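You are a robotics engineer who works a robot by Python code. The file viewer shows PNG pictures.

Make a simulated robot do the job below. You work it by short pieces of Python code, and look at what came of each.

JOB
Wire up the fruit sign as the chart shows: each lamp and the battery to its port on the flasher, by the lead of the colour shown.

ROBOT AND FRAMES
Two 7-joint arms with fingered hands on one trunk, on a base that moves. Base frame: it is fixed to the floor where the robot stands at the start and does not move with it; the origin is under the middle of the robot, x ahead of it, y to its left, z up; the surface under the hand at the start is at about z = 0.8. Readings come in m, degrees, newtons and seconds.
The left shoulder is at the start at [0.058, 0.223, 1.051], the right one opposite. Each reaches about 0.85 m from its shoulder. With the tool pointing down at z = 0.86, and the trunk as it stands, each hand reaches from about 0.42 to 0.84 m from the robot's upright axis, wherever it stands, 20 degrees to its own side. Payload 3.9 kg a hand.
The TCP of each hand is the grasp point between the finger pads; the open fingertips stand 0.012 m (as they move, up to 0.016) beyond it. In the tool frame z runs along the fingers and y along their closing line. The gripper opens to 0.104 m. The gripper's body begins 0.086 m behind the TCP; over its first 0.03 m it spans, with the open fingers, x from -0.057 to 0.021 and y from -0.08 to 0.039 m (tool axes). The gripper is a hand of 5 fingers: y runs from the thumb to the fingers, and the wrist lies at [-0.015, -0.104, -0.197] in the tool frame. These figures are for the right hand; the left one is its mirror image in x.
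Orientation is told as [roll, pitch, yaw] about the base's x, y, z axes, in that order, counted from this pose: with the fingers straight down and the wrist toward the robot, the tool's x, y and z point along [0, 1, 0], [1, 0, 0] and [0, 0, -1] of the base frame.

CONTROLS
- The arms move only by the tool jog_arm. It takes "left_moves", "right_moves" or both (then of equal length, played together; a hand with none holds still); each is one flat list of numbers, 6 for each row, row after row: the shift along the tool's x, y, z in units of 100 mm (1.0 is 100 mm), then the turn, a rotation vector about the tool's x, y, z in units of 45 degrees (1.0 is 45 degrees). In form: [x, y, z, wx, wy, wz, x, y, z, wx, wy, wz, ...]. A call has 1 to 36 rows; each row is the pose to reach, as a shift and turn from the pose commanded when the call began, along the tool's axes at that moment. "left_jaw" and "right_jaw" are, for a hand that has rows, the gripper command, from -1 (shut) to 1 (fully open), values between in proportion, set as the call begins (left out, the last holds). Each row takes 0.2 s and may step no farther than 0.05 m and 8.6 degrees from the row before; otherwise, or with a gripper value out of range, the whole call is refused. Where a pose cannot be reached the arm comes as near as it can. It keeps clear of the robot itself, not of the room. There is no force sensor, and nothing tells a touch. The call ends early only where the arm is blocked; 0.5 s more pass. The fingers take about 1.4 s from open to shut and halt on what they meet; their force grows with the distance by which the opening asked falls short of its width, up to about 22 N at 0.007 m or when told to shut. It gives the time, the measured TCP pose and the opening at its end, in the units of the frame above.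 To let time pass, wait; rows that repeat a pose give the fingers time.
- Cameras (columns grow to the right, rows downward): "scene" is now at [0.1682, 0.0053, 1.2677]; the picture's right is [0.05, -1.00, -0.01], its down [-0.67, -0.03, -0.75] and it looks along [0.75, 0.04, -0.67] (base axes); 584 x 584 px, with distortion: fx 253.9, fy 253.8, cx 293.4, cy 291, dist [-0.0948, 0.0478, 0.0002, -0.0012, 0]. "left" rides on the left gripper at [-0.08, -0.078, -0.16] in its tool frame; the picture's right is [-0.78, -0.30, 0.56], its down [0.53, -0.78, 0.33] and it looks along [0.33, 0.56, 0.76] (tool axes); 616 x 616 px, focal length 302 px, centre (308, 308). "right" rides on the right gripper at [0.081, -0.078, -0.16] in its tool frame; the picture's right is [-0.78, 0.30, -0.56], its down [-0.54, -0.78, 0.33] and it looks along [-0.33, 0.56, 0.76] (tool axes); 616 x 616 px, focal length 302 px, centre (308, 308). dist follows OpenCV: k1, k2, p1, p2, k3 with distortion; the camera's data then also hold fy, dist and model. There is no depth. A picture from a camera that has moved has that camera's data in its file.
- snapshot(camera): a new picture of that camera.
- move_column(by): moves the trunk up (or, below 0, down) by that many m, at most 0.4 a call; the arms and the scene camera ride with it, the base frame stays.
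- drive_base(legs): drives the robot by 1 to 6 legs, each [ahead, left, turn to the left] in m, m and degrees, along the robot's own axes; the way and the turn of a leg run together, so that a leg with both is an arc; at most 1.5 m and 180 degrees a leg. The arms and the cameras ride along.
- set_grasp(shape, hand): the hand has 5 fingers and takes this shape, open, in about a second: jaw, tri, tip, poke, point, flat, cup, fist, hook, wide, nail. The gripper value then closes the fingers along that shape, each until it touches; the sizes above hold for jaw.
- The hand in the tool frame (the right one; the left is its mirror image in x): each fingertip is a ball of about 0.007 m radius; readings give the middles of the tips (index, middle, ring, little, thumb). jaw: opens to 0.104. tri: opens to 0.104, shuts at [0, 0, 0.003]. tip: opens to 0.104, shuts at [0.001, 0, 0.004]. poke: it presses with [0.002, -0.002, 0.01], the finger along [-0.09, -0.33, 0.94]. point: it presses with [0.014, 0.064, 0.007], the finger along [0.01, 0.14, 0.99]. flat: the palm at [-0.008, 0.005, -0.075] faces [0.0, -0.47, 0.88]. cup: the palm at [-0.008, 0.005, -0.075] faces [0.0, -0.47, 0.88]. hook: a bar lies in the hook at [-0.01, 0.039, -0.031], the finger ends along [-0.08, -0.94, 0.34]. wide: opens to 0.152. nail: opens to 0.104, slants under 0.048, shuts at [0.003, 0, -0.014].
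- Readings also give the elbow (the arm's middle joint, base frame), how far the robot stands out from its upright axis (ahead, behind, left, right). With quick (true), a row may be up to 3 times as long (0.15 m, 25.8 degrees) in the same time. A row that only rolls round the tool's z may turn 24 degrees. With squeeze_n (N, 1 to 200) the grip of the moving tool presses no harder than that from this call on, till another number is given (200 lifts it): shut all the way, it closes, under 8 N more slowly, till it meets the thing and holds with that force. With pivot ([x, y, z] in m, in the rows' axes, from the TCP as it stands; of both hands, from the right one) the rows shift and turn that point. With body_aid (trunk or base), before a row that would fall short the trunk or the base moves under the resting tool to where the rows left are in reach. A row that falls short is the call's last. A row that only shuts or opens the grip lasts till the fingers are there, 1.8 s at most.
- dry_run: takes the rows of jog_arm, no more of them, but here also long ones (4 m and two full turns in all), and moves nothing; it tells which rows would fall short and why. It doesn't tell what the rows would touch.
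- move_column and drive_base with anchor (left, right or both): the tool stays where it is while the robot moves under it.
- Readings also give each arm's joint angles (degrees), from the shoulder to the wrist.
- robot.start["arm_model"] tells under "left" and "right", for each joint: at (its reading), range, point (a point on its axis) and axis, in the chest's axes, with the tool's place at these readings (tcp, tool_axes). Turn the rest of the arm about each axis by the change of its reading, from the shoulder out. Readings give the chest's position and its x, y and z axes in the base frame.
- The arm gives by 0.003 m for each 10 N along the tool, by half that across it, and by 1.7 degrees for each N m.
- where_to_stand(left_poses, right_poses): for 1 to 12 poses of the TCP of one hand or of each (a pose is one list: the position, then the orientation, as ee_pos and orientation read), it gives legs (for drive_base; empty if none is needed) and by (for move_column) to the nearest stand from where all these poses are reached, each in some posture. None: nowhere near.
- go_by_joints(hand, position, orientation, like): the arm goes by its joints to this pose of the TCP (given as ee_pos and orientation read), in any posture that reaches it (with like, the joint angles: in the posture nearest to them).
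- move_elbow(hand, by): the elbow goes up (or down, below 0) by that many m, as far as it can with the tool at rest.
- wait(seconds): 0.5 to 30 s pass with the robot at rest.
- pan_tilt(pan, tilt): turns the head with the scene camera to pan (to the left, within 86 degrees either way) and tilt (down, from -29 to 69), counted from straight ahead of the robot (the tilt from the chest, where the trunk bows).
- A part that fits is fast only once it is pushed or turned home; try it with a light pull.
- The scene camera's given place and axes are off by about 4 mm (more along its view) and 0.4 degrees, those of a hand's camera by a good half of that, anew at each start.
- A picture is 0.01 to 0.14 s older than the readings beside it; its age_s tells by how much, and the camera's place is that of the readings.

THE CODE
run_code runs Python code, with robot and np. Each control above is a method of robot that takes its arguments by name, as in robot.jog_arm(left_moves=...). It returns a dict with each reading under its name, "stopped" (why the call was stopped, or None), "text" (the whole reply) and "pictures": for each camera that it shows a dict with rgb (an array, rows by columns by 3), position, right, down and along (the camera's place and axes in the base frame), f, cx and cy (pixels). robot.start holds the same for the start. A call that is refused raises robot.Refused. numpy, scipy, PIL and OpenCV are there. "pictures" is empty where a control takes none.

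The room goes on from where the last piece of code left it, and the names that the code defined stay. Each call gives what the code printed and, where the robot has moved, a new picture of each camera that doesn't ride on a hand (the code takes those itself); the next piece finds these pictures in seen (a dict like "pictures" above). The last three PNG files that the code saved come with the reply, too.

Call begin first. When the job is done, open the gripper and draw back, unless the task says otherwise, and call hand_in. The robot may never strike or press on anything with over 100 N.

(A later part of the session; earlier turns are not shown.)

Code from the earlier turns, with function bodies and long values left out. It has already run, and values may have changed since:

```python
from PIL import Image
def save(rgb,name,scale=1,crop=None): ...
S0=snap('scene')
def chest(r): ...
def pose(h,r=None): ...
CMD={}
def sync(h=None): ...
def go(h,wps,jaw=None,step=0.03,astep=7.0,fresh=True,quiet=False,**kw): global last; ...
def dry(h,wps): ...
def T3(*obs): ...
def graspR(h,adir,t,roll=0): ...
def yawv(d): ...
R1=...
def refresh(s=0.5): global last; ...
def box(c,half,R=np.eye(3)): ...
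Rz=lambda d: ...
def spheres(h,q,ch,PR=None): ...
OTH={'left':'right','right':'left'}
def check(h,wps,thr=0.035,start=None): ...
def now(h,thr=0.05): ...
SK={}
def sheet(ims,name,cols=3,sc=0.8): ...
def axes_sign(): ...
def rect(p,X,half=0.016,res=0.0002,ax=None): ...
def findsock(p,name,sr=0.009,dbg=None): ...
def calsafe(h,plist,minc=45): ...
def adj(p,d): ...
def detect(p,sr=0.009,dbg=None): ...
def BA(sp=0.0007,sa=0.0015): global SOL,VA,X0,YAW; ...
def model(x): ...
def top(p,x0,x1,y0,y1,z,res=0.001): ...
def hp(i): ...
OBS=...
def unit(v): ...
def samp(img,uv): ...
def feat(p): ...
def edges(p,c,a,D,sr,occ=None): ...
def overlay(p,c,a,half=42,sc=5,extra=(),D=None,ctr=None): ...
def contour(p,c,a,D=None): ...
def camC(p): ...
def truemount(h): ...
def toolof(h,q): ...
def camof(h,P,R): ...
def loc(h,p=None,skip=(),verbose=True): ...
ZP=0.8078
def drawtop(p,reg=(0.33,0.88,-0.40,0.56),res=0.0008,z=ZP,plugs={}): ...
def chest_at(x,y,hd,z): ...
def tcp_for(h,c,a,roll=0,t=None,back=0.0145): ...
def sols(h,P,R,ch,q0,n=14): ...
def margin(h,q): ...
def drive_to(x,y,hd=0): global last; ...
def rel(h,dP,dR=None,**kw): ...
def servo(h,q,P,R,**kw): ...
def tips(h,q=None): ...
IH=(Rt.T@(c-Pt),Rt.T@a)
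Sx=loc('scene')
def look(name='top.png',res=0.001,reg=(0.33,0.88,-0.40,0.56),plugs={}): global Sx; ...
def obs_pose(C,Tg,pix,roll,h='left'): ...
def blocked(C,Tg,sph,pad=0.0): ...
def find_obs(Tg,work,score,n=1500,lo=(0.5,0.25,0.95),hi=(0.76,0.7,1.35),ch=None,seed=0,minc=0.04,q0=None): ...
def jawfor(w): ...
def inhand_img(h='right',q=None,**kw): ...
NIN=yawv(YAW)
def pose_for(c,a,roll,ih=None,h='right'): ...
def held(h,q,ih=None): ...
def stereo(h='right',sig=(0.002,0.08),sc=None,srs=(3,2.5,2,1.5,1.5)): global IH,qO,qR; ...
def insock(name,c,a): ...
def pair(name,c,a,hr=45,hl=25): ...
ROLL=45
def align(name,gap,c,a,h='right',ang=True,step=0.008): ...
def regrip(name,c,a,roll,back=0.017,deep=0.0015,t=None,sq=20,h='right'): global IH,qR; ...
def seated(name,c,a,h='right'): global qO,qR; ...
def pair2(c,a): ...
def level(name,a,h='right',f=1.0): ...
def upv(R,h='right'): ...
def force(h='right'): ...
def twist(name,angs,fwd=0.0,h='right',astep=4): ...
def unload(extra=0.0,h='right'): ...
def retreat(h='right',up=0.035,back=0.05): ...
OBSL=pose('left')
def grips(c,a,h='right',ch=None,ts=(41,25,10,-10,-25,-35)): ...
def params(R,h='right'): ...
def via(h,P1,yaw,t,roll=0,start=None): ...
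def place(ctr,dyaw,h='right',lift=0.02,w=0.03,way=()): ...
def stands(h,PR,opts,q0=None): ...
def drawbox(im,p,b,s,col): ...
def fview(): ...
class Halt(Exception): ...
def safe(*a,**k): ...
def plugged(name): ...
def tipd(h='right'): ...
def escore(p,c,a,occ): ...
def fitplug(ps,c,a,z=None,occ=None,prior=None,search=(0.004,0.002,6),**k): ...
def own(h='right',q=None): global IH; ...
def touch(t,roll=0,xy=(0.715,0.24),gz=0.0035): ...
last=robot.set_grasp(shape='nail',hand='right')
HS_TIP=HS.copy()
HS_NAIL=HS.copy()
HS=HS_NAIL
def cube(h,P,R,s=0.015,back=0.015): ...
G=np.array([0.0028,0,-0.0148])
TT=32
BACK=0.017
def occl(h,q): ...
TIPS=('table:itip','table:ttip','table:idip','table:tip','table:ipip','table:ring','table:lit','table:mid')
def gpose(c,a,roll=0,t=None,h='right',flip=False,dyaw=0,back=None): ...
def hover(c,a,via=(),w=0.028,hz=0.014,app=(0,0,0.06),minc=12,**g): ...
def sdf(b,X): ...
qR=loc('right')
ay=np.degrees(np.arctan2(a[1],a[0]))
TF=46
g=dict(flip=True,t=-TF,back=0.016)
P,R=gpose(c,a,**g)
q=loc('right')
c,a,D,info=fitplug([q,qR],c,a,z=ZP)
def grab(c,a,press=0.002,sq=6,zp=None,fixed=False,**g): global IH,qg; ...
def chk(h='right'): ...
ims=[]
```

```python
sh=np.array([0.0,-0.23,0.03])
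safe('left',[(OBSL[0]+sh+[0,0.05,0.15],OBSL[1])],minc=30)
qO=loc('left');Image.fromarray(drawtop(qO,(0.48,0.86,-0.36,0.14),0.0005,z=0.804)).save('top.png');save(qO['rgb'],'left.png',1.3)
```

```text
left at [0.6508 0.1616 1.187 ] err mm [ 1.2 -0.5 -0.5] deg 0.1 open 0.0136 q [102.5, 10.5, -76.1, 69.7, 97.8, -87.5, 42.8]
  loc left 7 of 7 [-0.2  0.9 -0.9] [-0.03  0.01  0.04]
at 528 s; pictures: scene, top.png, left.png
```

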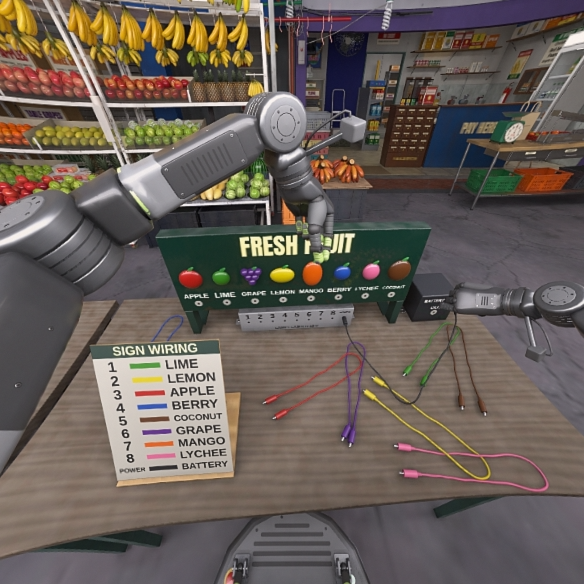

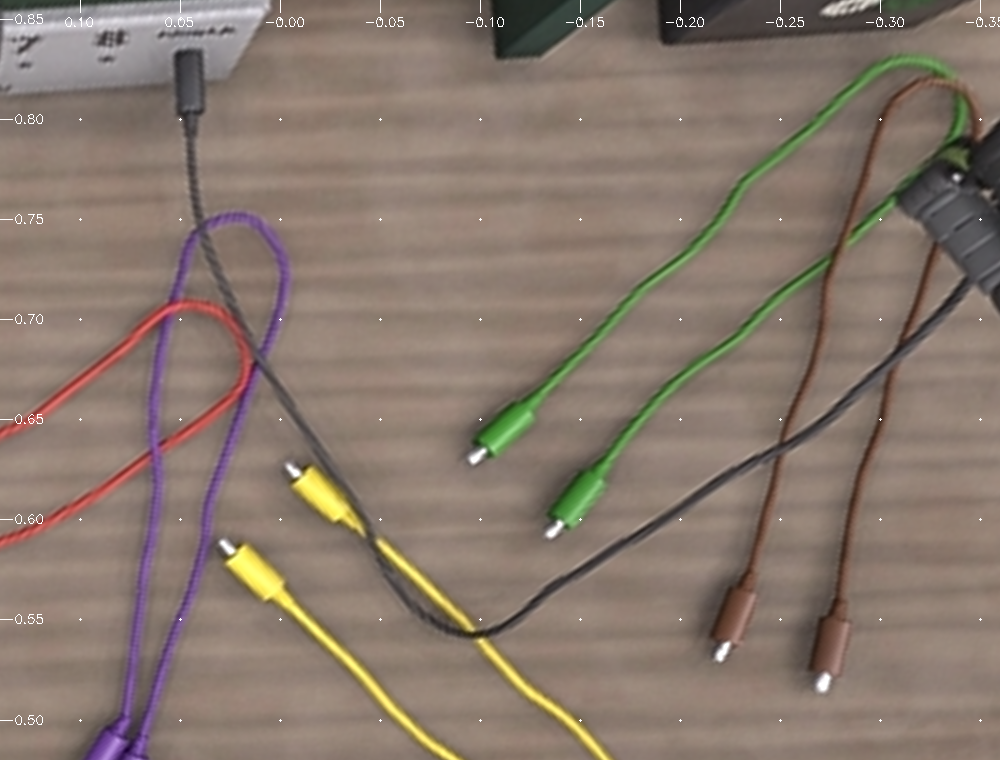

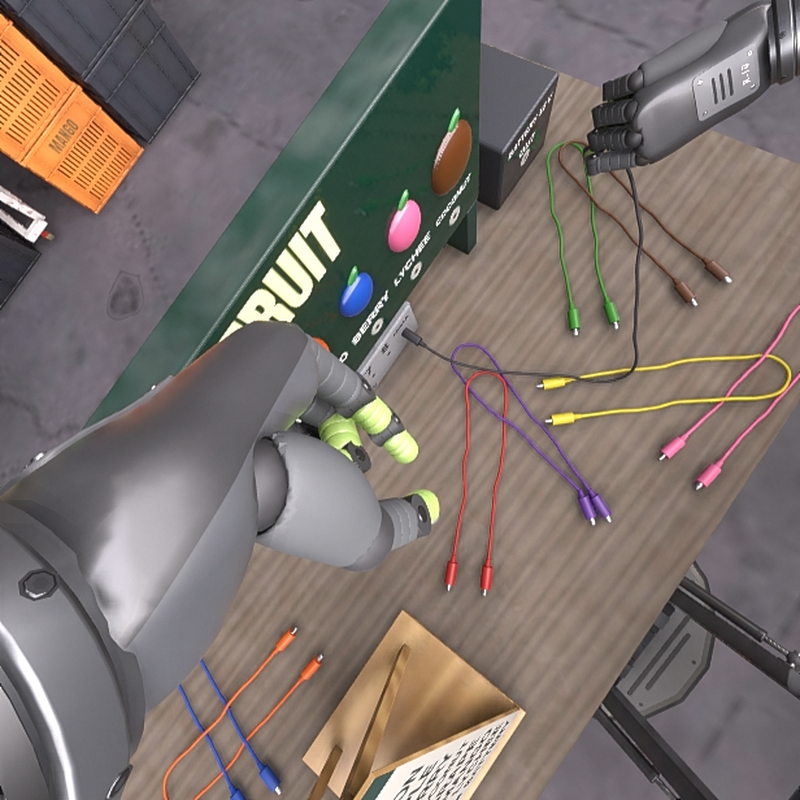

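```python
R=graspR('right',yawv(192),-TF);P=np.array([0.765,-0.14,ZP])-R@G
safe('right',via('right',P+[0,0,0.09],192,-TF)+[(P+[0,0,0.012],R)],step=0.012,allow=TIPS);chk()
q=loc('right');servo('right',q,P+[0,0,0.0005],R,step=0.004,quiet=True);ims=[inhand_img()];chk()
rel('right',[0,0,0],jaw=jawfor(0.03),quiet=True);refresh(.5);ims.append(inhand_img());rel('right',[0,0,0.06],step=0.012,quiet=True)
safe('right',via('right',[0.68,-0.24,0.96],120,0),quiet=True)
safe('right',via('right',[0.70,-0.23,0.92],70,25))
qR=loc('right');Image.fromarray(drawtop(qR,(0.55,0.86,-0.30,0.05),0.0005,z=ZP)).save('top.png');sheet(ims,'sheet.png',2,.8)
```

```text
clearance {'table:itip': 10}
right at [ 0.7775 -0.1357  0.8126] err mm [0.2 1.7 1.1] deg 0.4 open 0.0108 q [50.4, 40.6, -52.8, 37.8, 126.2, -61.2, -153.2]
   (25.2, 0.0108)
  loc right 12 of 12 [-0.5 -1.4 -0.1] [-0.1  -0.02 -0.07]
   (24.7, 0.0108)
right at [ 0.6972 -0.2282  0.9196] err mm [-2.8  1.8 -0.4] deg 0.5 open 0.0304 q [63.8, 76.0, -80.0, 86.3, 83.0, -29.8, 39.9]
  loc right 2 of 2 [ 0.3 -0.  -0.3] [ 0.03  0.03 -0.06]
at 543 s; pictures: scene, top.png, sheet.png
```

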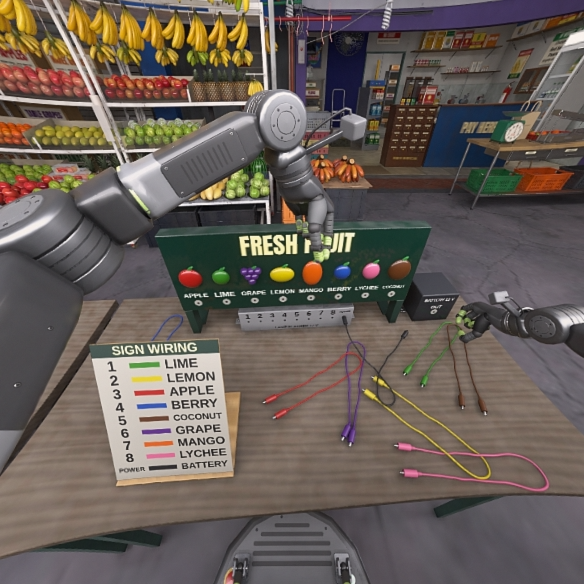

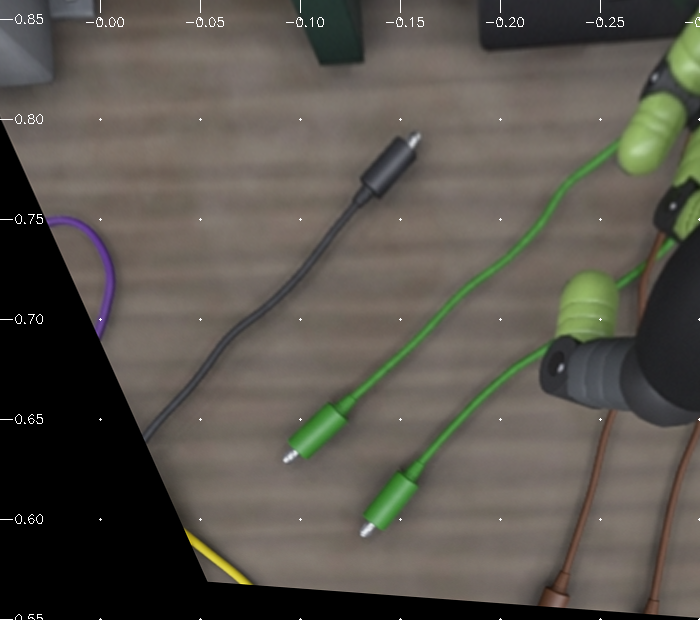

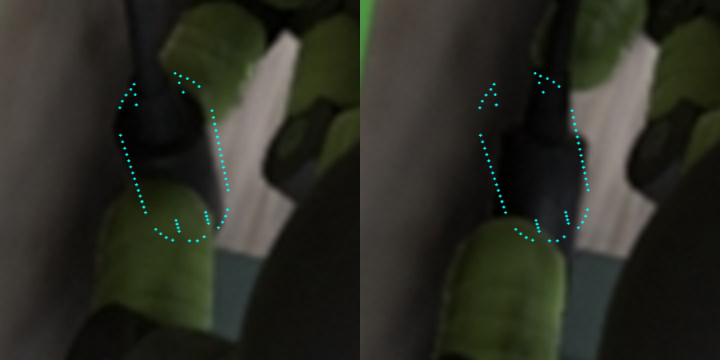

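```python
c,a,D,info=fitplug([qR],[0.786,-0.152,ZP],yawv(-38),z=ZP);print(c,a,info)
OBS['legR']=box([0.845,-0.118,0.86],[0.017,0.013,0.06],Rz(4))
for dy in (10,16):
    print('dyaw',dy);stands('right',gpose(c,a,dyaw=dy),[(0.2,0.1,0,1.21),(0.2,0.2,0,1.21),(0.2,0.28,0,1.21),(0.17,0.25,0,1.12)])
print('left')
q0L=[45,30,-50,85,10,-80,140]
for PR in (gpose(c,a,h='left'),tcp_for('left',SK['batt'],NIN,-45,32,0.017),tcp_for('left',SK['batt'],NIN,-10,32,0.017)):
    stands('left',PR,[(0.19,-0.1,0,1.21),(0.19,-0.18,0,1.21),(0.1,-0.3,0,1.08),(0.08,-0.4,0,1.06)],q0L)
print('base tip',T3((S0,1,292,521),(R1,1.7,350,897)))
```

```text
[ 0.7864 -0.1533  0.8078] [ 0.7414 -0.6711  0.    ] [(50, 49)]
dyaw 10
(0.2, 0.1, 0, 1.21) [  55.    8.  -65.   48.   11. -105.  167.] 3 {'sign:cam': 1, 'lamps:cam': 2, 'legR:tip': 22}
(0.2, 0.2, 0, 1.21) [  50.   19.  -55.   55.    5. -101.  159.] 13 {'sign:cam': 1, 'lamps:cam': 2, 'legR:tip': 22}
(0.2, 0.28, 0, 1.21) [ 47.  25. -47.  54.   2. -95. 152.] 20 {'sign:cam': 1, 'lamps:cam': 2, 'legR:tip': 22}
(0.17, 0.25, 0, 1.12) [  70.   33.  -74.   67.   28. -106.  161.] 9 {'sign:cam': 1, 'lamps:cam': 2, 'legR:tip': 22}
dyaw 16
(0.2, 0.1, 0, 1.21) [  54.   12.  -67.   55.   11. -104.  165.] 7 {'sign:cam': 9, 'lamps:cam': 9, 'legR:tip': 27}
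(0.2, 0.2, 0, 1.21) [ 49.  22. -57.  60.   6. -99. 156.] 16 {'sign:cam': 9, 'lamps:cam': 9, 'legR:tip': 27}
(0.2, 0.28, 0, 1.21) [ 46.  28. -49.  60.   3. -92. 149.] 23 {'sign:cam': 9, 'lamps:cam': 9, 'legR:tip': 27}
(0.17, 0.25, 0, 1.12) [  70.   36.  -75.   72.   27. -103.  159.] 12 {'sign:cam': 9, 'lamps:cam': 9, 'legR:tip': 27}
left
(0.19, -0.1, 0, 1.21) [ 60.   2. -91.  64.  12. -72. 140.] -3 {'legR:ipip': 18}
(0.19, -0.18, 0, 1.21) [ 57.  15. -87.  76.  10. -71. 137.] 10 {'legR:ipip': 18}
(0.1, -0.3, 0, 1.08) [ 85.  33. -92.  86.  32. -66. 127.] 28 {'legR:ipip': 18}
(0.08, -0.4, 0, 1.06) [ 89.  44. -93.  84.  39. -56. 118.] 39 {'legR:ipip': 18}
(0.19, -0.1, 0, 1.21) none
(0.19, -0.18, 0, 1.21) [ 68.  -8. -84.  41.  48. -63. 172.] -13 {'batt:itip': 8, 'batt:palm': 36}
(0.1, -0.3, 0, 1.08) [ 93.  10. -91.  53.  70. -67. 163.] 5 {'batt:itip': 8, 'batt:palm': 36}
(0.08, -0.4, 0, 1.06) [ 97.  21. -92.  56.  76. -65. 154.] 16 {'batt:itip': 8, 'batt:palm': 36}
(0.19, -0.1, 0, 1.21) none
(0.19, -0.18, 0, 1.21) none
(0.1, -0.3, 0, 1.08) [ 92. -15. -93.  20.  50. -84. 148.] -20 {'batt:itip': 8, 'batt:palm': 36}
(0.08, -0.4, 0, 1.06) [ 94.   4. -88.  41.  46. -87. 147.] -1 {'batt:itip': 8, 'batt:palm': 36}
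base tip (array([0.2591, 0.0284, 0.2523]), [array([-2.7, -3.3]), array([2.2, 5.4])])
at 543 s; pictures: none, as the robot has not moved
```

```python
def shape(s,h='right'):
    global G,HS,TT,last,BACK
    if last[h+'_shape']!=s: last=robot.set_grasp(shape=s,hand=h);sync(h)
    G,HS,TT,BACK=(np.array([0.0028,0,-0.0148]),HS_NAIL,32,0.017) if s=='nail' else (np.array([0.0005,0,0.0035]),HS_TIP,42,0.016)
safe('right',via('right',[0.68,-0.23,0.98],50,35),quiet=True)
shape('tip');go('right',[pose('right')],jaw=jawfor(0.026),quiet=True)
drive_to(0.20,0.2)
g=dict(dyaw=6,t=43,roll=1)
P,R=gpose(c,a,**g);print(check('right',[(P+[-0.02,0,0.06],R),(P,R)],.04))
safe('right',via('right',P+[-0.04,0,0.08],-35,43),quiet=True)
hover(c,a,app=(-0.02,0,0.05),**g)
ims=grab(c,a,sq=8,press=0.001,**g)
rel('right',[0,0,0.012],step=0.006,quiet=True);ims.append(own());sheet(ims,'sheet.png',4,.9)
```

```text
base [0.2022, 0.2026, 0.5] None {} {}
({'table:itip': -2, 'table:palm': 19, 'sign:cam': 30, 'lamps:cam': 29, 'legR:tip': 33}, np.float64(0.0001), array([  48.,   19.,  -59.,   57.,    1., -103.,  172.]))
  clearance {'table:itip': 12, 'table:palm': 33, 'sign:cam': 30, 'lamps:cam': 26, 'legR:tip': 33}
right at [ 0.7741 -0.1425  0.8233] err mm [ 1.8 -1.5 -0.7] deg 0.4 open 0.0278 q [35.8, 2.3, -14.4, 58.7, -43.9, -95.3, 148.8]
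  plug [ 0.7894 -0.154   0.8078] [ 0.7405 -0.672  -0.    ] [(22, 19)] n 2
  plug [ 0.7912 -0.1517  0.8078] [ 0.7307 -0.6827 -0.    ] [(31, 25)] n 2
  tool err before closing [-1.3 -0.3 -0. ]
  tool err closed [-1.1  0.5  0. ] (24.3, 0.0165)
  plug [ 0.7932 -0.1498  0.8078] [ 0.7694 -0.6387  0.    ] [(22, 20)] n 2
  in hand (array([ 0.0133, -0.0014,  0.0156]), array([0.7286, 0.046 , 0.6834]))
  own [(26, 20)] shift mm 2.9 deg 2.1 (24.8, 0.0116)
at 562 s; pictures: scene, sheet.png
```

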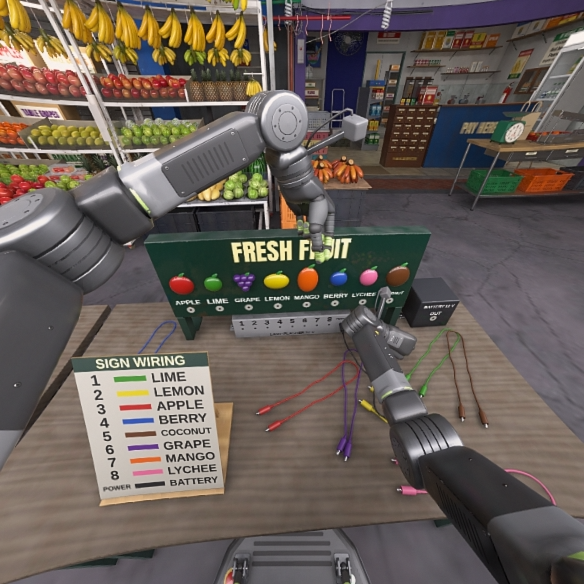

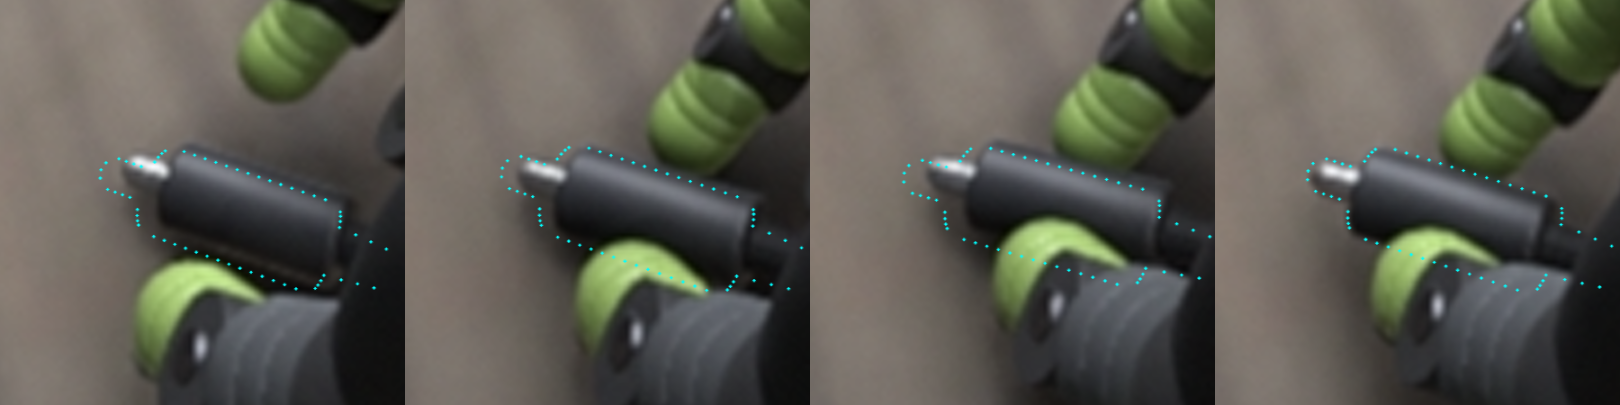

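```python
name='batt'
w=via('right',[0.775,-0.20,0.84],-15,43,20)+[pose_for(SK[name]-NIN*0.035,NIN,ROLL)]
safe('right',w,step=0.012,allow=TIPS);chk()
for PLt in ([0.675,0.04,1.01],[0.675,0.08,1.01]):
    print(PLt,dry('left',[(np.array(PLt),OBSL[1])]).split('\n')[0],check('left',[(np.array(PLt),OBSL[1])]))
```

```text
clearance {'table:itip': 10, 'table:palm': 32, 'lamps:cam': 27, 'legR:ttip': 32}
right at [ 0.7854 -0.2629  0.8491] err mm [-2.3 -1.9  1.6] deg 0.2 open 0.0001 q [26.8, 30.2, 10.8, 66.9, 37.8, -67.7, 89.2]
   (8.6, 0.0001)
Traceback (most recent call last):
  File "code81", line 4, in <module>
    safe('right',w,step=0.012,allow=TIPS);chk()
                                          ~~~^^
  File "code76", line 4, in chk
    if last[h+'_opening']<0.004: raise Halt('plug lost')
                                 ^^^^^^^^^^^^^^^^^^^^^^^
Halt: plug lost
at 566 s; pictures: scene
```

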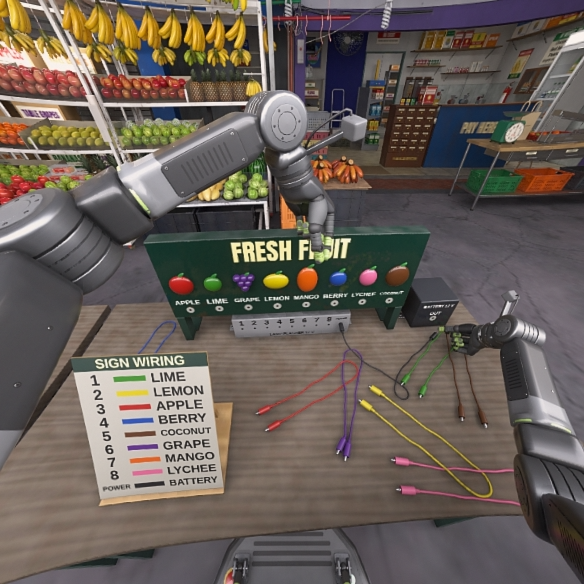

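```python
go('right',[pose('right')],jaw=jawfor(0.03),quiet=True)
safe('right',via('right',[0.70,-0.30,0.96],45,35,0),quiet=True,allow=TIPS)
shape('nail');go('right',[pose('right')],jaw=jawfor(0.028),quiet=True)
qR=loc('right');qO=loc('left');Image.fromarray(drawtop(qO,(0.50,0.86,-0.36,0.10),0.0005,z=ZP)).save('top.png');save(qR['rgb'],'right.png',1.3)
```

```text
clearance {'table:itip': 34}
  loc right 1 of 1 [0.8 0.5 0.1] [-0.02  0.02 -0.01]
  loc left 6 of 6 [-0.   1.8 -0.1] [0.03 0.07 0.03]
at 573 s; pictures: scene, top.png, right.png
```

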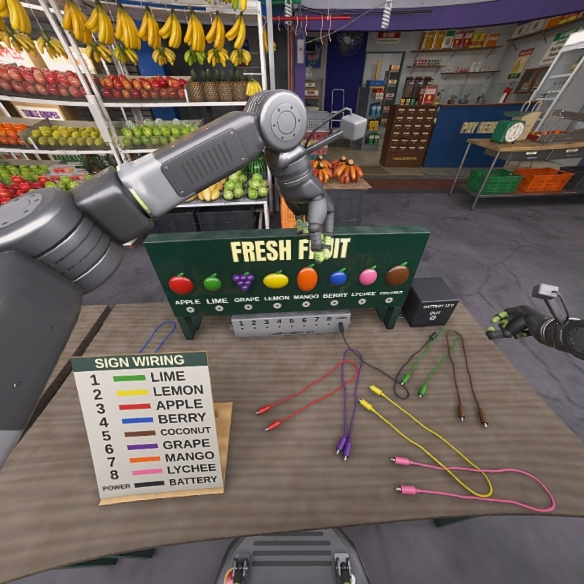

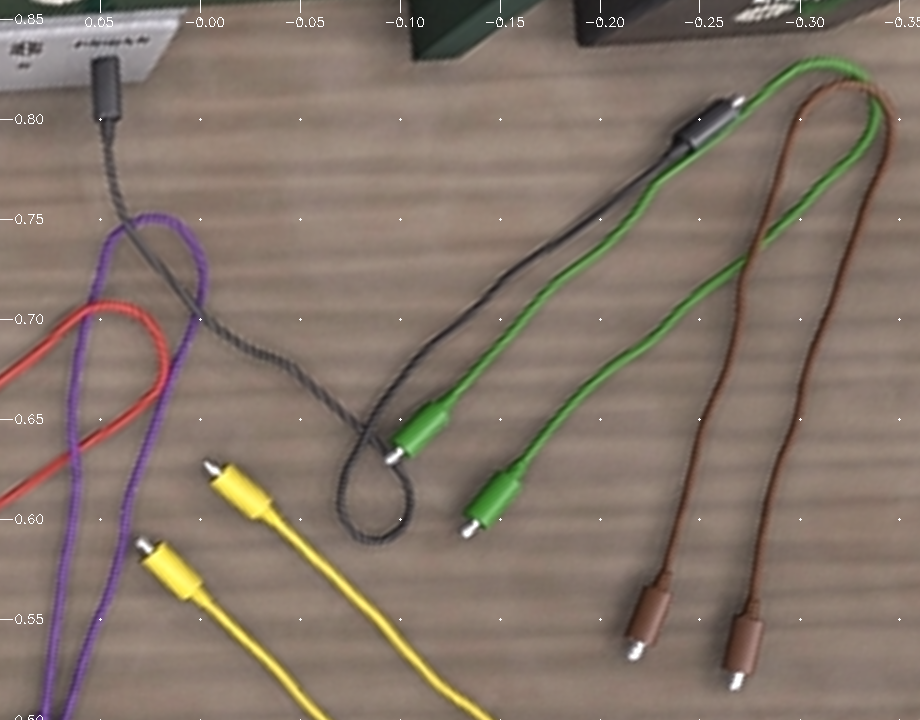

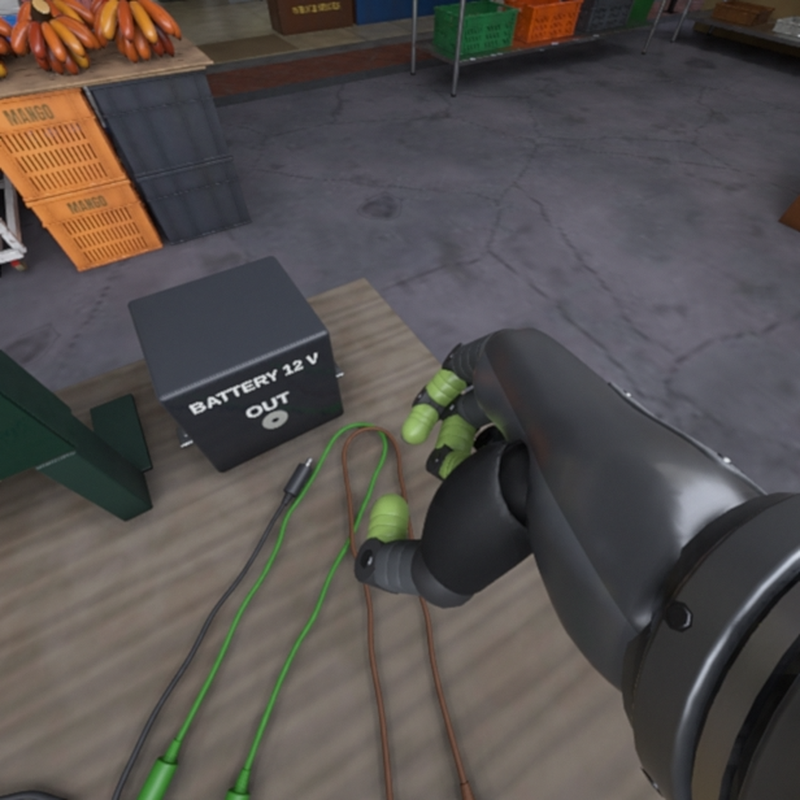

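```python
def find(c,ang,ps,search=(0.005,0.005,12),z=None):
    c,a,D,info=fitplug(ps,[c[0],c[1],z or ZP],yawv(ang),z=z or ZP,search=search);print('found',c,'yaw %.1f'%ydeg(a),info);return c,a
def ydeg(a): return (np.degrees(np.arctan2(a[1],a[0]))+60)%360-60
c,a=find([0.600,-0.139],140,[qO,Sx])
drive_to(0.12,0.10)
P,R=gpose(c,a)
safe('right',via('right',P+[0,0,0.09],ydeg(a),32))
hover(c,a)
ims=grab(c,a)
rel('right',[0,0,0.01],step=0.005,quiet=True);ims.append(own())
rel('right',[0,0,0.0],squeeze_n=15,jaw=-1,quiet=True);refresh(1);ims.append(own())
sheet(ims,'sheet.png',3,.9)
```

```text
found [ 0.5994 -0.1367  0.8078] yaw 140.9 [(49, 48), (50, 45)]
base [0.1157, 0.0998, 0.5] None {} {}
right at [ 0.6101 -0.1428  0.8851] err mm [1.7 1.2 1.3] deg 0.4 open 0.029 q [41.9, 32.7, -21.3, 62.9, 85.5, -90.8, -35.1]
  clearance {'table:ring': 12, 'table:palm': 29}
right at [ 0.6073 -0.1432  0.8064] err mm [-1.1  0.8 -1.4] deg 0.4 open 0.029 q [40.0, 28.7, -22.2, 50.8, 83.4, -85.4, -46.2]
  plug [ 0.5997 -0.1365  0.8078] [-0.7727  0.6347 -0.    ] [(32, 32)] n 9
  plug [ 0.6005 -0.1361  0.8078] [-0.7746  0.6325  0.0001] [(41, 39)] n 8
  tool err before closing [ 0.9 -1.8 -1.2]
  tool err closed [ 1.5 -1.4  0.4] (39.0, 0.0243)
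  plug [ 0.5996 -0.1362  0.8078] [-0.7231  0.6907  0.0002] [(42, 38)] n 8
  in hand (array([ 0.0193, -0.0006, -0.0042]), array([0.8516, 0.0735, 0.519 ]))
  own [(45, 45)] shift mm 10.2 deg 0.5 (38.8, 0.0229)
  own [(45, 42)] shift mm 0.3 deg 0.1 (39.5, 0.0235)
at 594 s; pictures: scene, sheet.png
```

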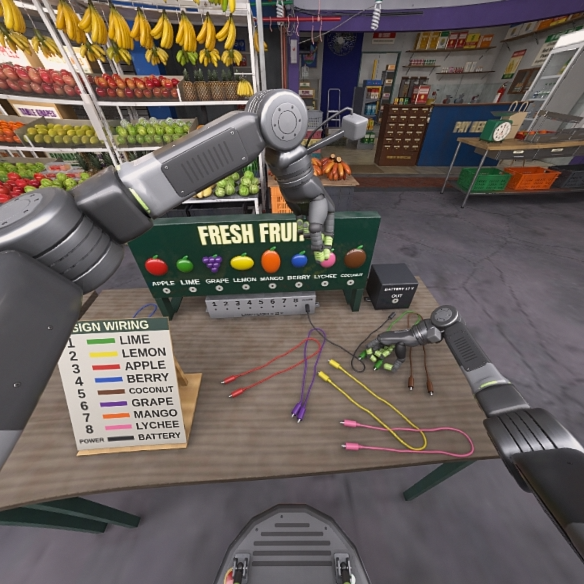

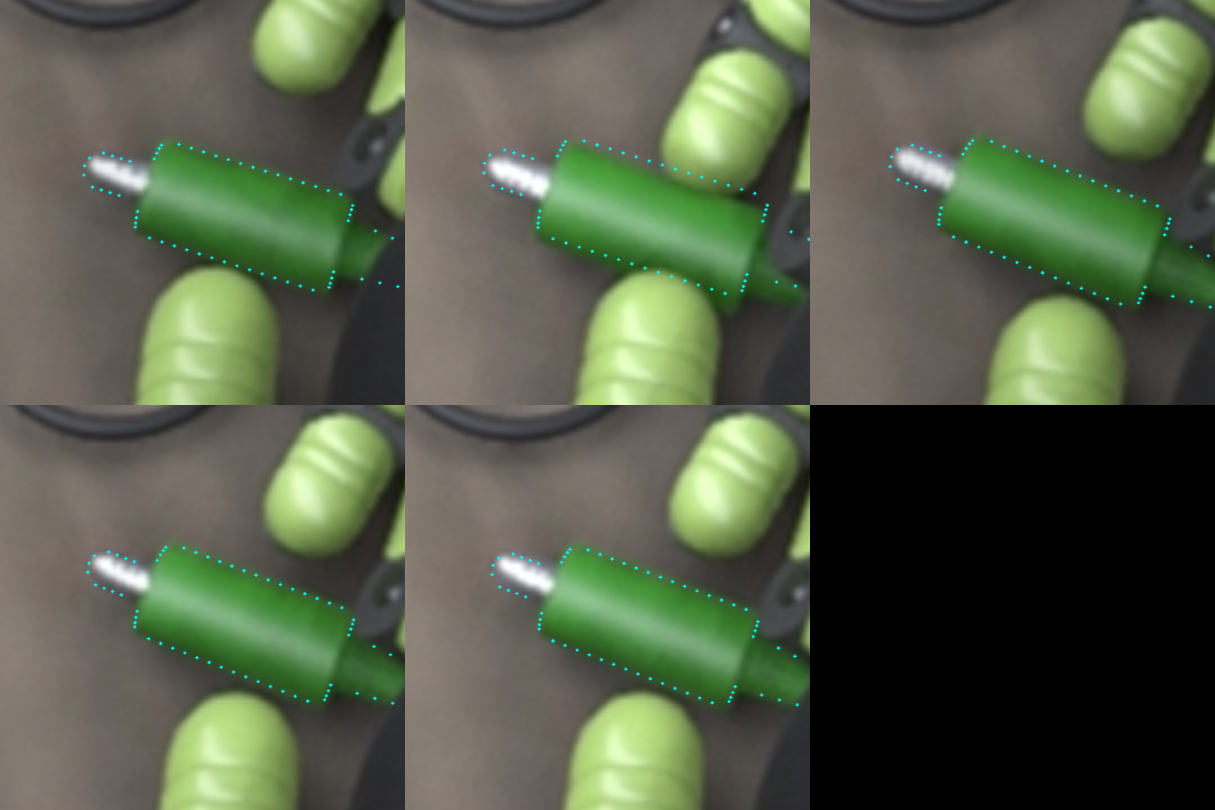

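```python
refresh(1);print(last['text'][:1500]);print(CMD['right'][0])
q=loc('right');print(toolof('right',q)[0],toolof('right',qg)[0]);save(q['rgb'],'right.png',2,(200,200,516,516))
```

```text
clock: 597.0
left_ee_pos: [0.5971, 0.0438, 1.1847]
left_orientation: [-17.1, 21.4, -27.2]
left_opening: 0.0136
left_shape: tip
left_fingertips: [[-0.0012, 0.0136, 0.0039], [0.009, -0.004, -0.0471], [0.0255, -0.0069, -0.0565], [0.0362, -0.008, -0.0611], [0.0002, -0.016, 0.0036]]
left_joint angles: [103.1, 10.3, -76.5, 69.4, 98.3, -87.4, 42.9]
left_elbow: [0.4468, 0.3628, 1.296]
right_ee_pos: [0.608, -0.1475, 0.8022]
right_orientation: [31.5, 0.0, 50.6]
right_opening: 0.0235
right_shape: nail
right_fingertips: [[0.0018, 0.0191, -0.014], [-0.0088, -0.004, -0.0474], [-0.025, -0.0073, -0.055], [-0.0367, -0.0074, -0.0619], [0.0017, -0.0204, -0.0143]]
right_joint angles: [40.2, 28.6, -22.1, 49.8, 83.0, -85.1, -47.3]
right_elbow: [0.3313, -0.2752, 1.0101]
trunk travel left (down, up): [-0.336, 0.055]
robot x, y, heading: [0.1158, 0.1, 0.5]
stands out: [0.58, 0.343, 0.335, 0.459]
chest position: [0.0914, 0.0981, 1.2221]
chest axes: [[0.9999, 0.0038, -0.0143], [-0.0038, 1.0, 0.0013], [0.0143, -0.0012, 0.9999]]
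head pan, tilt: [-0.1, 39.9]
[ 0.6094 -0.1447  0.8031]
  loc right 8 of 8 [-1.4 -0.3  0.2] [-0.01 -0.02 -0.02]
[ 0.6093 -0.1454  0.8019] [ 0.611  -0.1448  0.7942]
at 597 s; pictures: scene, right.png
```

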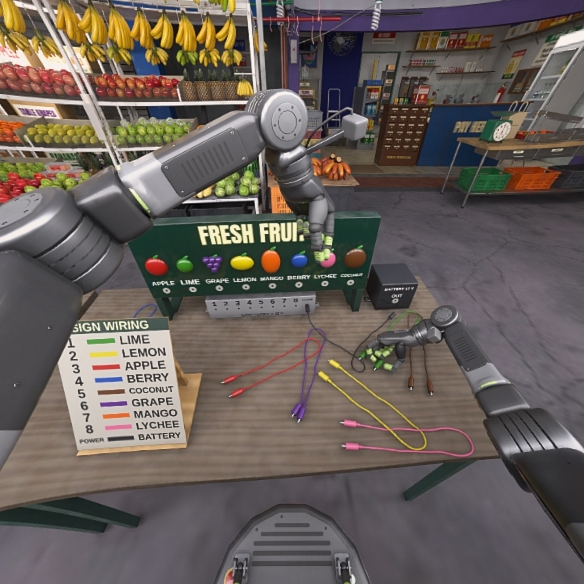

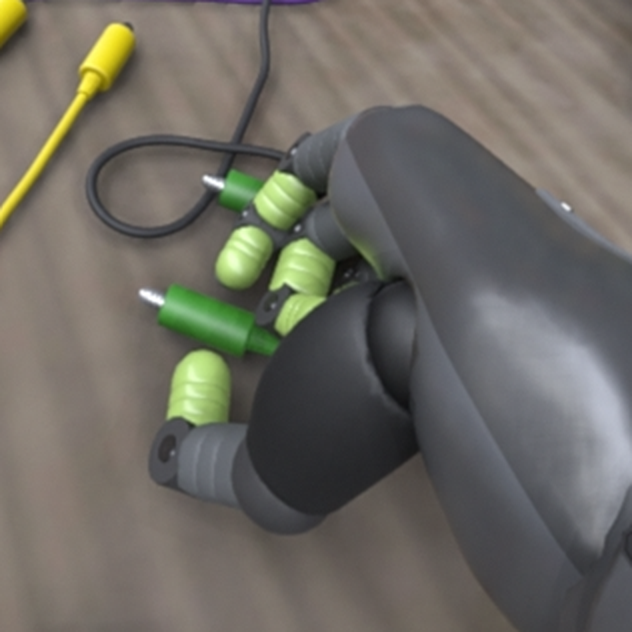

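```python
rel('right',[0,0,0.02],quiet=True);print(tipd())
rel('right',[0,0,0],jaw=jawfor(0.026),quiet=True);print(tipd())
for k in range(3):
    last=robot.jog_arm(right_moves=[0]*6,right_jaw=-1,squeeze_n=6);print(last['clock'],tipd(),last['right_fingertips'][1])
rel('right',[0,0,0],jaw=jawfor(0.026),quiet=True);print(tipd())
last=robot.jog_arm(right_moves=[0]*6,right_jaw=-1,squeeze_n=12);print(last['clock'],tipd())
for w in (0.026,0.020):
    rel('right',[0,0,0],jaw=jawfor(w),quiet=True);print(w,tipd());refresh(1);print(tipd())
```

```text
(39.5, 0.0235)
(42.0, 0.0268)
602.2 (12.1, 0.0) [-0.0088, -0.004, -0.0474]
603.0 (10.4, 0.0) [-0.0079, -0.0027, -0.0535]
603.8 (10.4, 0.0) [-0.0077, -0.0018, -0.0594]
(41.8, 0.0269)
606.6 (12.7, 0.0001)
0.026 (41.8, 0.0257)
(43.1, 0.0261)
0.02 (35.7, 0.0214)
(36.8, 0.0218)
at 610 s; pictures: scene
```

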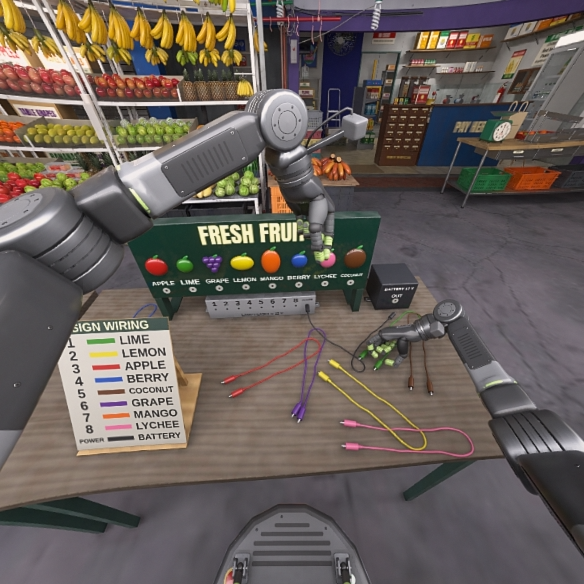

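```python
BACK=0.0195;g=dict(t=31,dyaw=4)
rel('right',[0,0,-0.012],jaw=jawfor(0.028),quiet=True)
ims=grab(c,a,sq=14,press=0.0008,**g)
rel('right',[0,0,0.012],step=0.005,quiet=True);ims.append(own())
sheet(ims,'sheet.png',4,.9)
```

```text
plug [ 0.5997 -0.1355  0.8078] [-0.7247  0.6891  0.0001] [(39, 36)] n 9
  plug [ 0.5996 -0.1356  0.8078] [-0.7233  0.6905  0.0002] [(44, 39)] n 8
  tool err before closing [ 2.2  0.7 -0.8]
  tool err closed [ 2.5  0.7 -0.3] (23.3, 0.0086)
  plug [ 0.5991 -0.137   0.8078] [-0.7806  0.625   0.0001] [(35, 34)] n 8
  in hand (array([ 0.0206, -0.0021, -0.0046]), array([ 0.8582, -0.0125,  0.5132]))
  own [(34, 33)] shift mm 2.3 deg 3.0 (24.6, 0.0076)
at 618 s; pictures: scene, sheet.png
```

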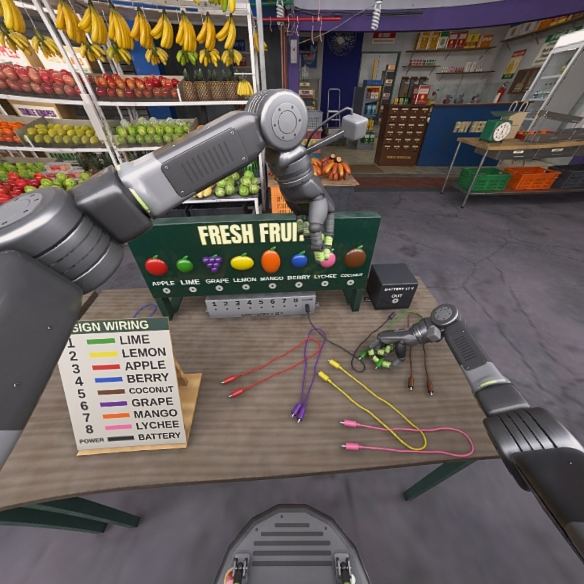

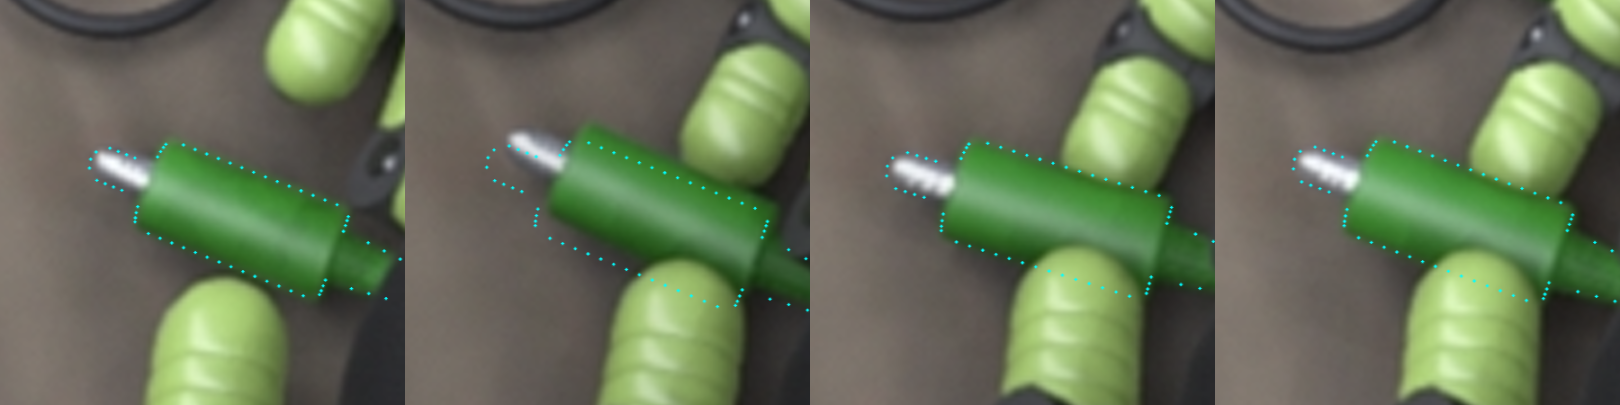

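```python
def ride(x,y):
    b=last['robot x, y, heading'];d=np.array([x-b[0],y-b[1],0]);w={}
    for h in ('left','right'):
        X,r,n=spheres(h,last[h+'_joint angles'],chest(last),pose(h))
        for f in np.linspace(0,1,12):
            for k,bx in OBS.items():
                dd=sdf(bx,X+d*f)-r;i=dd.argmin();key=h[0]+':'+k+':'+n[i];w[key]=min(w.get(key,9),dd[i])
    return {k:round(v*1000) for k,v in w.items() if v<0.04}
_drive=drive_to
def drive_to(x,y,minc=25):
    c_=ride(x,y)
    if any(v<minc for v in c_.values()): raise Halt('ride too close %s'%c_)
    _drive(x,y,last['robot x, y, heading'][2] if abs(last['robot x, y, heading'][2])<1.5 else 0)
    if last['stopped']: raise Halt(last['stopped'])
safe('right',via('right',[0.615,-0.135,0.845],125,31),step=0.012,allow=TIPS,quiet=True)
safe('right',via('right',[0.64,-0.08,0.862],95,31),step=0.012,allow=TIPS,quiet=True);ims=[own()]
safe('left',[(np.array([0.60,0.2,1.22]),OBSL[1])],quiet=True)
drive_to(0.15,0.46);ims.append(own())
look();sheet(ims,'sheet.png',2,.8)
```

```text
clearance {'table:itip': 22}
  own [(33, 33)] shift mm 0.7 deg 0.1 (23.5, 0.0083)
base [0.1526, 0.455, -0.0] None {} {}
  own [(33, 33)] shift mm 0.4 deg 0.5 (24.4, 0.008)
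at 625 s; pictures: scene, top.png, sheet.png
```

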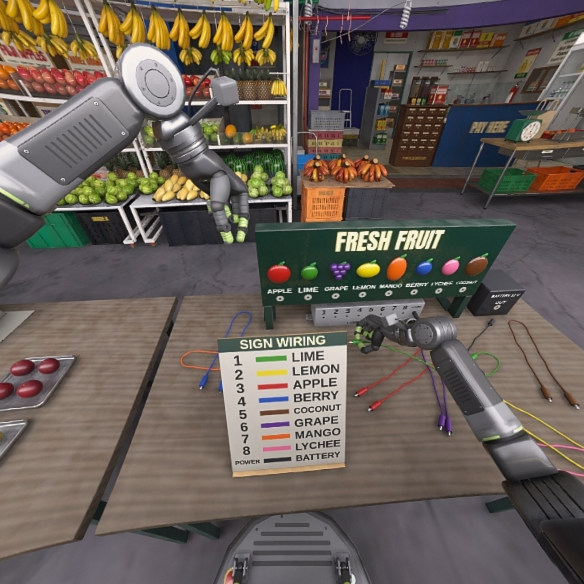

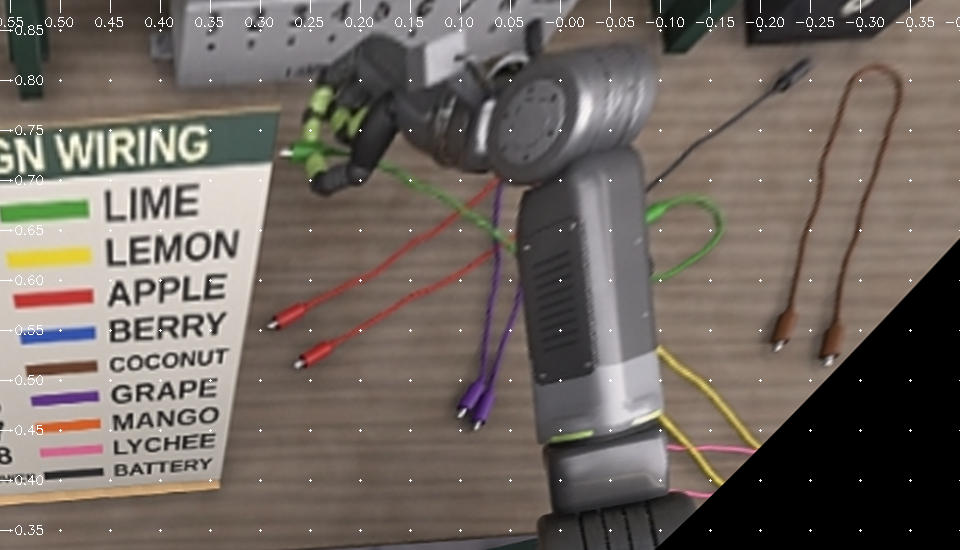

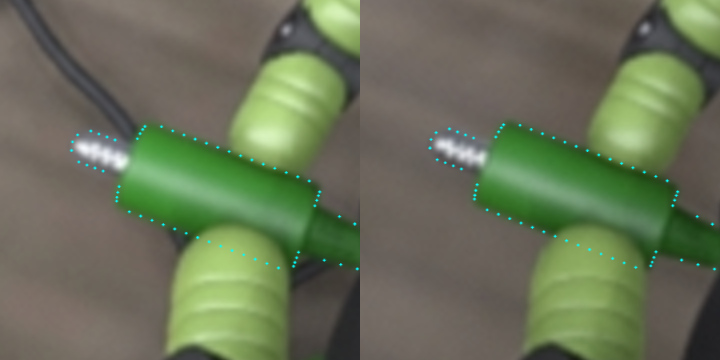

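```python
name='p1';ROLL=52
_sph=spheres
def spheres(h,q,ch,PR=None):
    global HS
    keep=HS;HS=HS_NAIL if last[h+'_shape']=='nail' else HS_TIP
    try: return _sph(h,q,ch,PR)
    finally: HS=keep
w=via('right',[0.72,0.33,0.86],50,31,20);w+=[pose_for(SK[name]-NIN*0.04,NIN,ROLL)]
print(check('right',w+[pose_for(SK[name],NIN,ROLL)],.04),dry('right',w+[pose_for(SK[name],NIN,ROLL)]).split('\n')[0])
Tg=SK[name]-NIN*0.01
work=[pose_for(SK[name],NIN,ROLL-15),pose_for(SK[name]-NIN*.05,NIN,ROLL)]
HS=HS_TIP
OB=find_obs(Tg,work,lambda C:np.linalg.norm(C-Tg)+0.4*(C[2]-Tg[2])+0.5*max(0,C[0]-0.68),n=2500,lo=(0.56,0.42,0.95),hi=(0.74,0.8,1.3),minc=0.045)
HS=HS_NAIL
```

```text
({'table:ipip': 7, 'table:palm': 28, 'sign:tip': 26, 'sign:cam': 12, 'lamps:cam': 0, 'flasher:itip': 12, 'flasher:palm': 37, 'chart:fore': 24}, np.float64(0.0), array([ 37.,  -4.,  -5.,  67.,  10., -78., 111.])) every row is in reach
0.367 [0.7295 0.5804 1.002 ] [387. 133.] [0.6419 0.422  0.9464] [-132.   70.  -51.] [ 60.  31. -81.  75. 138. -45.  77.] 0.046
0.392 [0.6534 0.4822 1.0807] [358.  93.] [0.6404 0.5085 0.8936] [-20.  29. -14.] [ 76.  27. -88.  79.  86. -66.  46.] 0.045
0.400 [0.7153 0.5493 1.0597] [375. 148.] [0.6362 0.4551 0.9156] [-65.  52. -10.] [ 66.  31. -81.  75. 113. -53.  64.] 0.047
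0.401 [0.7076 0.5208 1.0771] [455. 102.] [0.6147 0.4736 0.9189] [-35.  56.  14.] [ 77.  31. -92.  81. 106. -62.  82.] 0.051
0.402 [0.6333 0.6453 0.9718] [464. 407.] [0.6703 0.4596 0.9699] [  64.    3. -145.] [  40.   16.  -25.   80.   91.  -83. -140.] 0.047
0.404 [0.7398 0.6052 1.0164] [527. 363.] [0.6606 0.4776 0.9009] [ 24.  64. 123.] [  96.   25. -126.   80.  136.  -42.  131.] 0.047
at 625 s; pictures: scene
```

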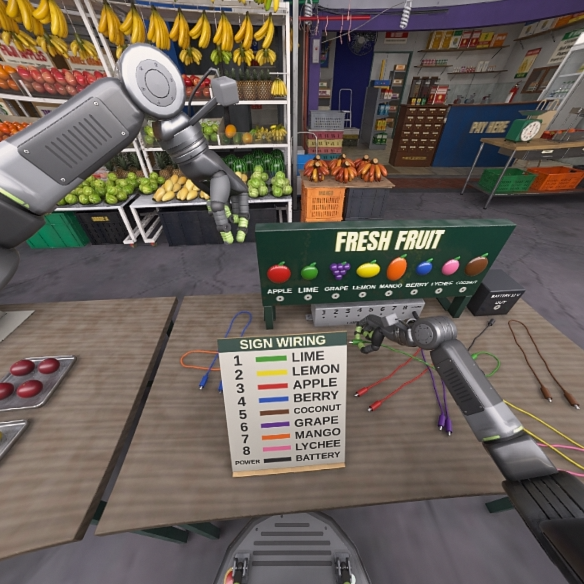

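```python
last=robot.move_elbow(hand='right',by=0.07);print(last['right_joint angles'],last['right_elbow'],last['stopped'])
_,C,pix,PL,RL,qL_,_=OB[2];PL=PL+[0.0,0.05,0.04]
safe('left',[(PL+[0,0.1,0.22],RL)],minc=35);print(now('left',.08))
safe('left',[(PL,RL)],minc=35);print(now('left',.08))
w=via('right',[0.72,0.33,0.86],50,31,20);w+=[pose_for(SK[name]-NIN*0.04,NIN,ROLL)]
safe('right',w,step=0.012,allow=TIPS,minc=15);print(now('right'))
def stereo(h='right',sig=(0.002,0.1),search=(0.002,0.001,3),name=None):
    global IH,qR,qO
    sk=(name,) if name else ()
    qR=loc(h,verbose=False,skip=sk);qO=loc(OTH[h],verbose=False,skip=sk);c0,a0=held(h,qR);oc=occl(h,qR)
    pr=lambda c,a:np.r_[((c-a*.014)-(c0-a0*.014))/sig[0],(a-a0)/sig[1]]
    c,a=c0,a0
    if search:
        v=unit(c0-qR['position']);best=[]
        for s in np.arange(-0.004,0.0041,0.001):
            for an in np.arange(-0.2,0.21,0.05):
                a2=unit(a0+v*an);c2=c0-a0*.019+v*s+a2*.019;best.append((escore(qO,c2,a2,oc)-40*abs(s)-0.5*abs(an),c2,a2))
        _,c,a=max(best,key=lambda x:x[0])
    c,a,D,info=fitplug([qR,qO],c,a,occ=oc,prior=pr,search=None,srs=(3,2,1.5,1.5,1.2))
    P,R=toolof(h,qR);IH=(R.T@(c-P),R.T@a)
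    print('  stereo',info,(qR['n'],qO['n']),'moved',np.round((c-c0)*1000,1),'deg %.1f'%np.degrees(np.arccos(min(1,a@a0))),'t %.1f'%np.degrees(np.arctan2(IH[1][2],IH[1][0])),IH[0],tipd(h))
    return c,a
own();c,a=stereo();print(insock(name,c,a));sheet(pair(name,c,a),'sheet.png',2,.9)
```

```text
[35.3, 45.6, -44.6, 92.8, 62.3, -44.9, 34.4] [0.3121, 0.0088, 1.0316] None
left at [0.6361 0.6029 1.1754] err mm [-0.1 -2.2 -0.2] deg 0.2 open 0.0136 q [86.5, 49.0, -67.7, 80.3, 124.0, -83.5, 72.5]
{}
left at [0.6368 0.5052 0.9565] err mm [0.6 0.1 0.9] deg 0.4 open 0.0136 q [66.0, 38.6, -75.4, 79.6, 113.7, -59.8, 64.1]
{'sign:imcp': 71, 'sign:cam': 70, 'strut2:tip': 66}
  clearance {'table:ipip': 7, 'table:palm': 28}
right at [0.74   0.3607 0.8381] err mm [-0.8  0.3  0.8] deg 0.5 open 0.0078 q [33.8, 13.2, -28.0, 80.4, 27.1, -77.0, 130.2]
{'table:ipip': 8, 'table:palm': 29, 'lamps:cam': 40, 'chart:wrist': 47}
  own [(33, 33)] shift mm 0.1 deg 1.8 (23.9, 0.0078)
  stereo [(33, 33), (37, 33)] (7, 6) moved [-0.1 -0.4  0.7] deg 0.3 t 29.9 [ 0.0199 -0.0018 -0.0032] (23.9, 0.0078)
tip: gap 29.6 right -0.9 up 1.6 mm; axis right -1.5 up 1.1 deg
at 636 s; pictures: scene, sheet.png
```

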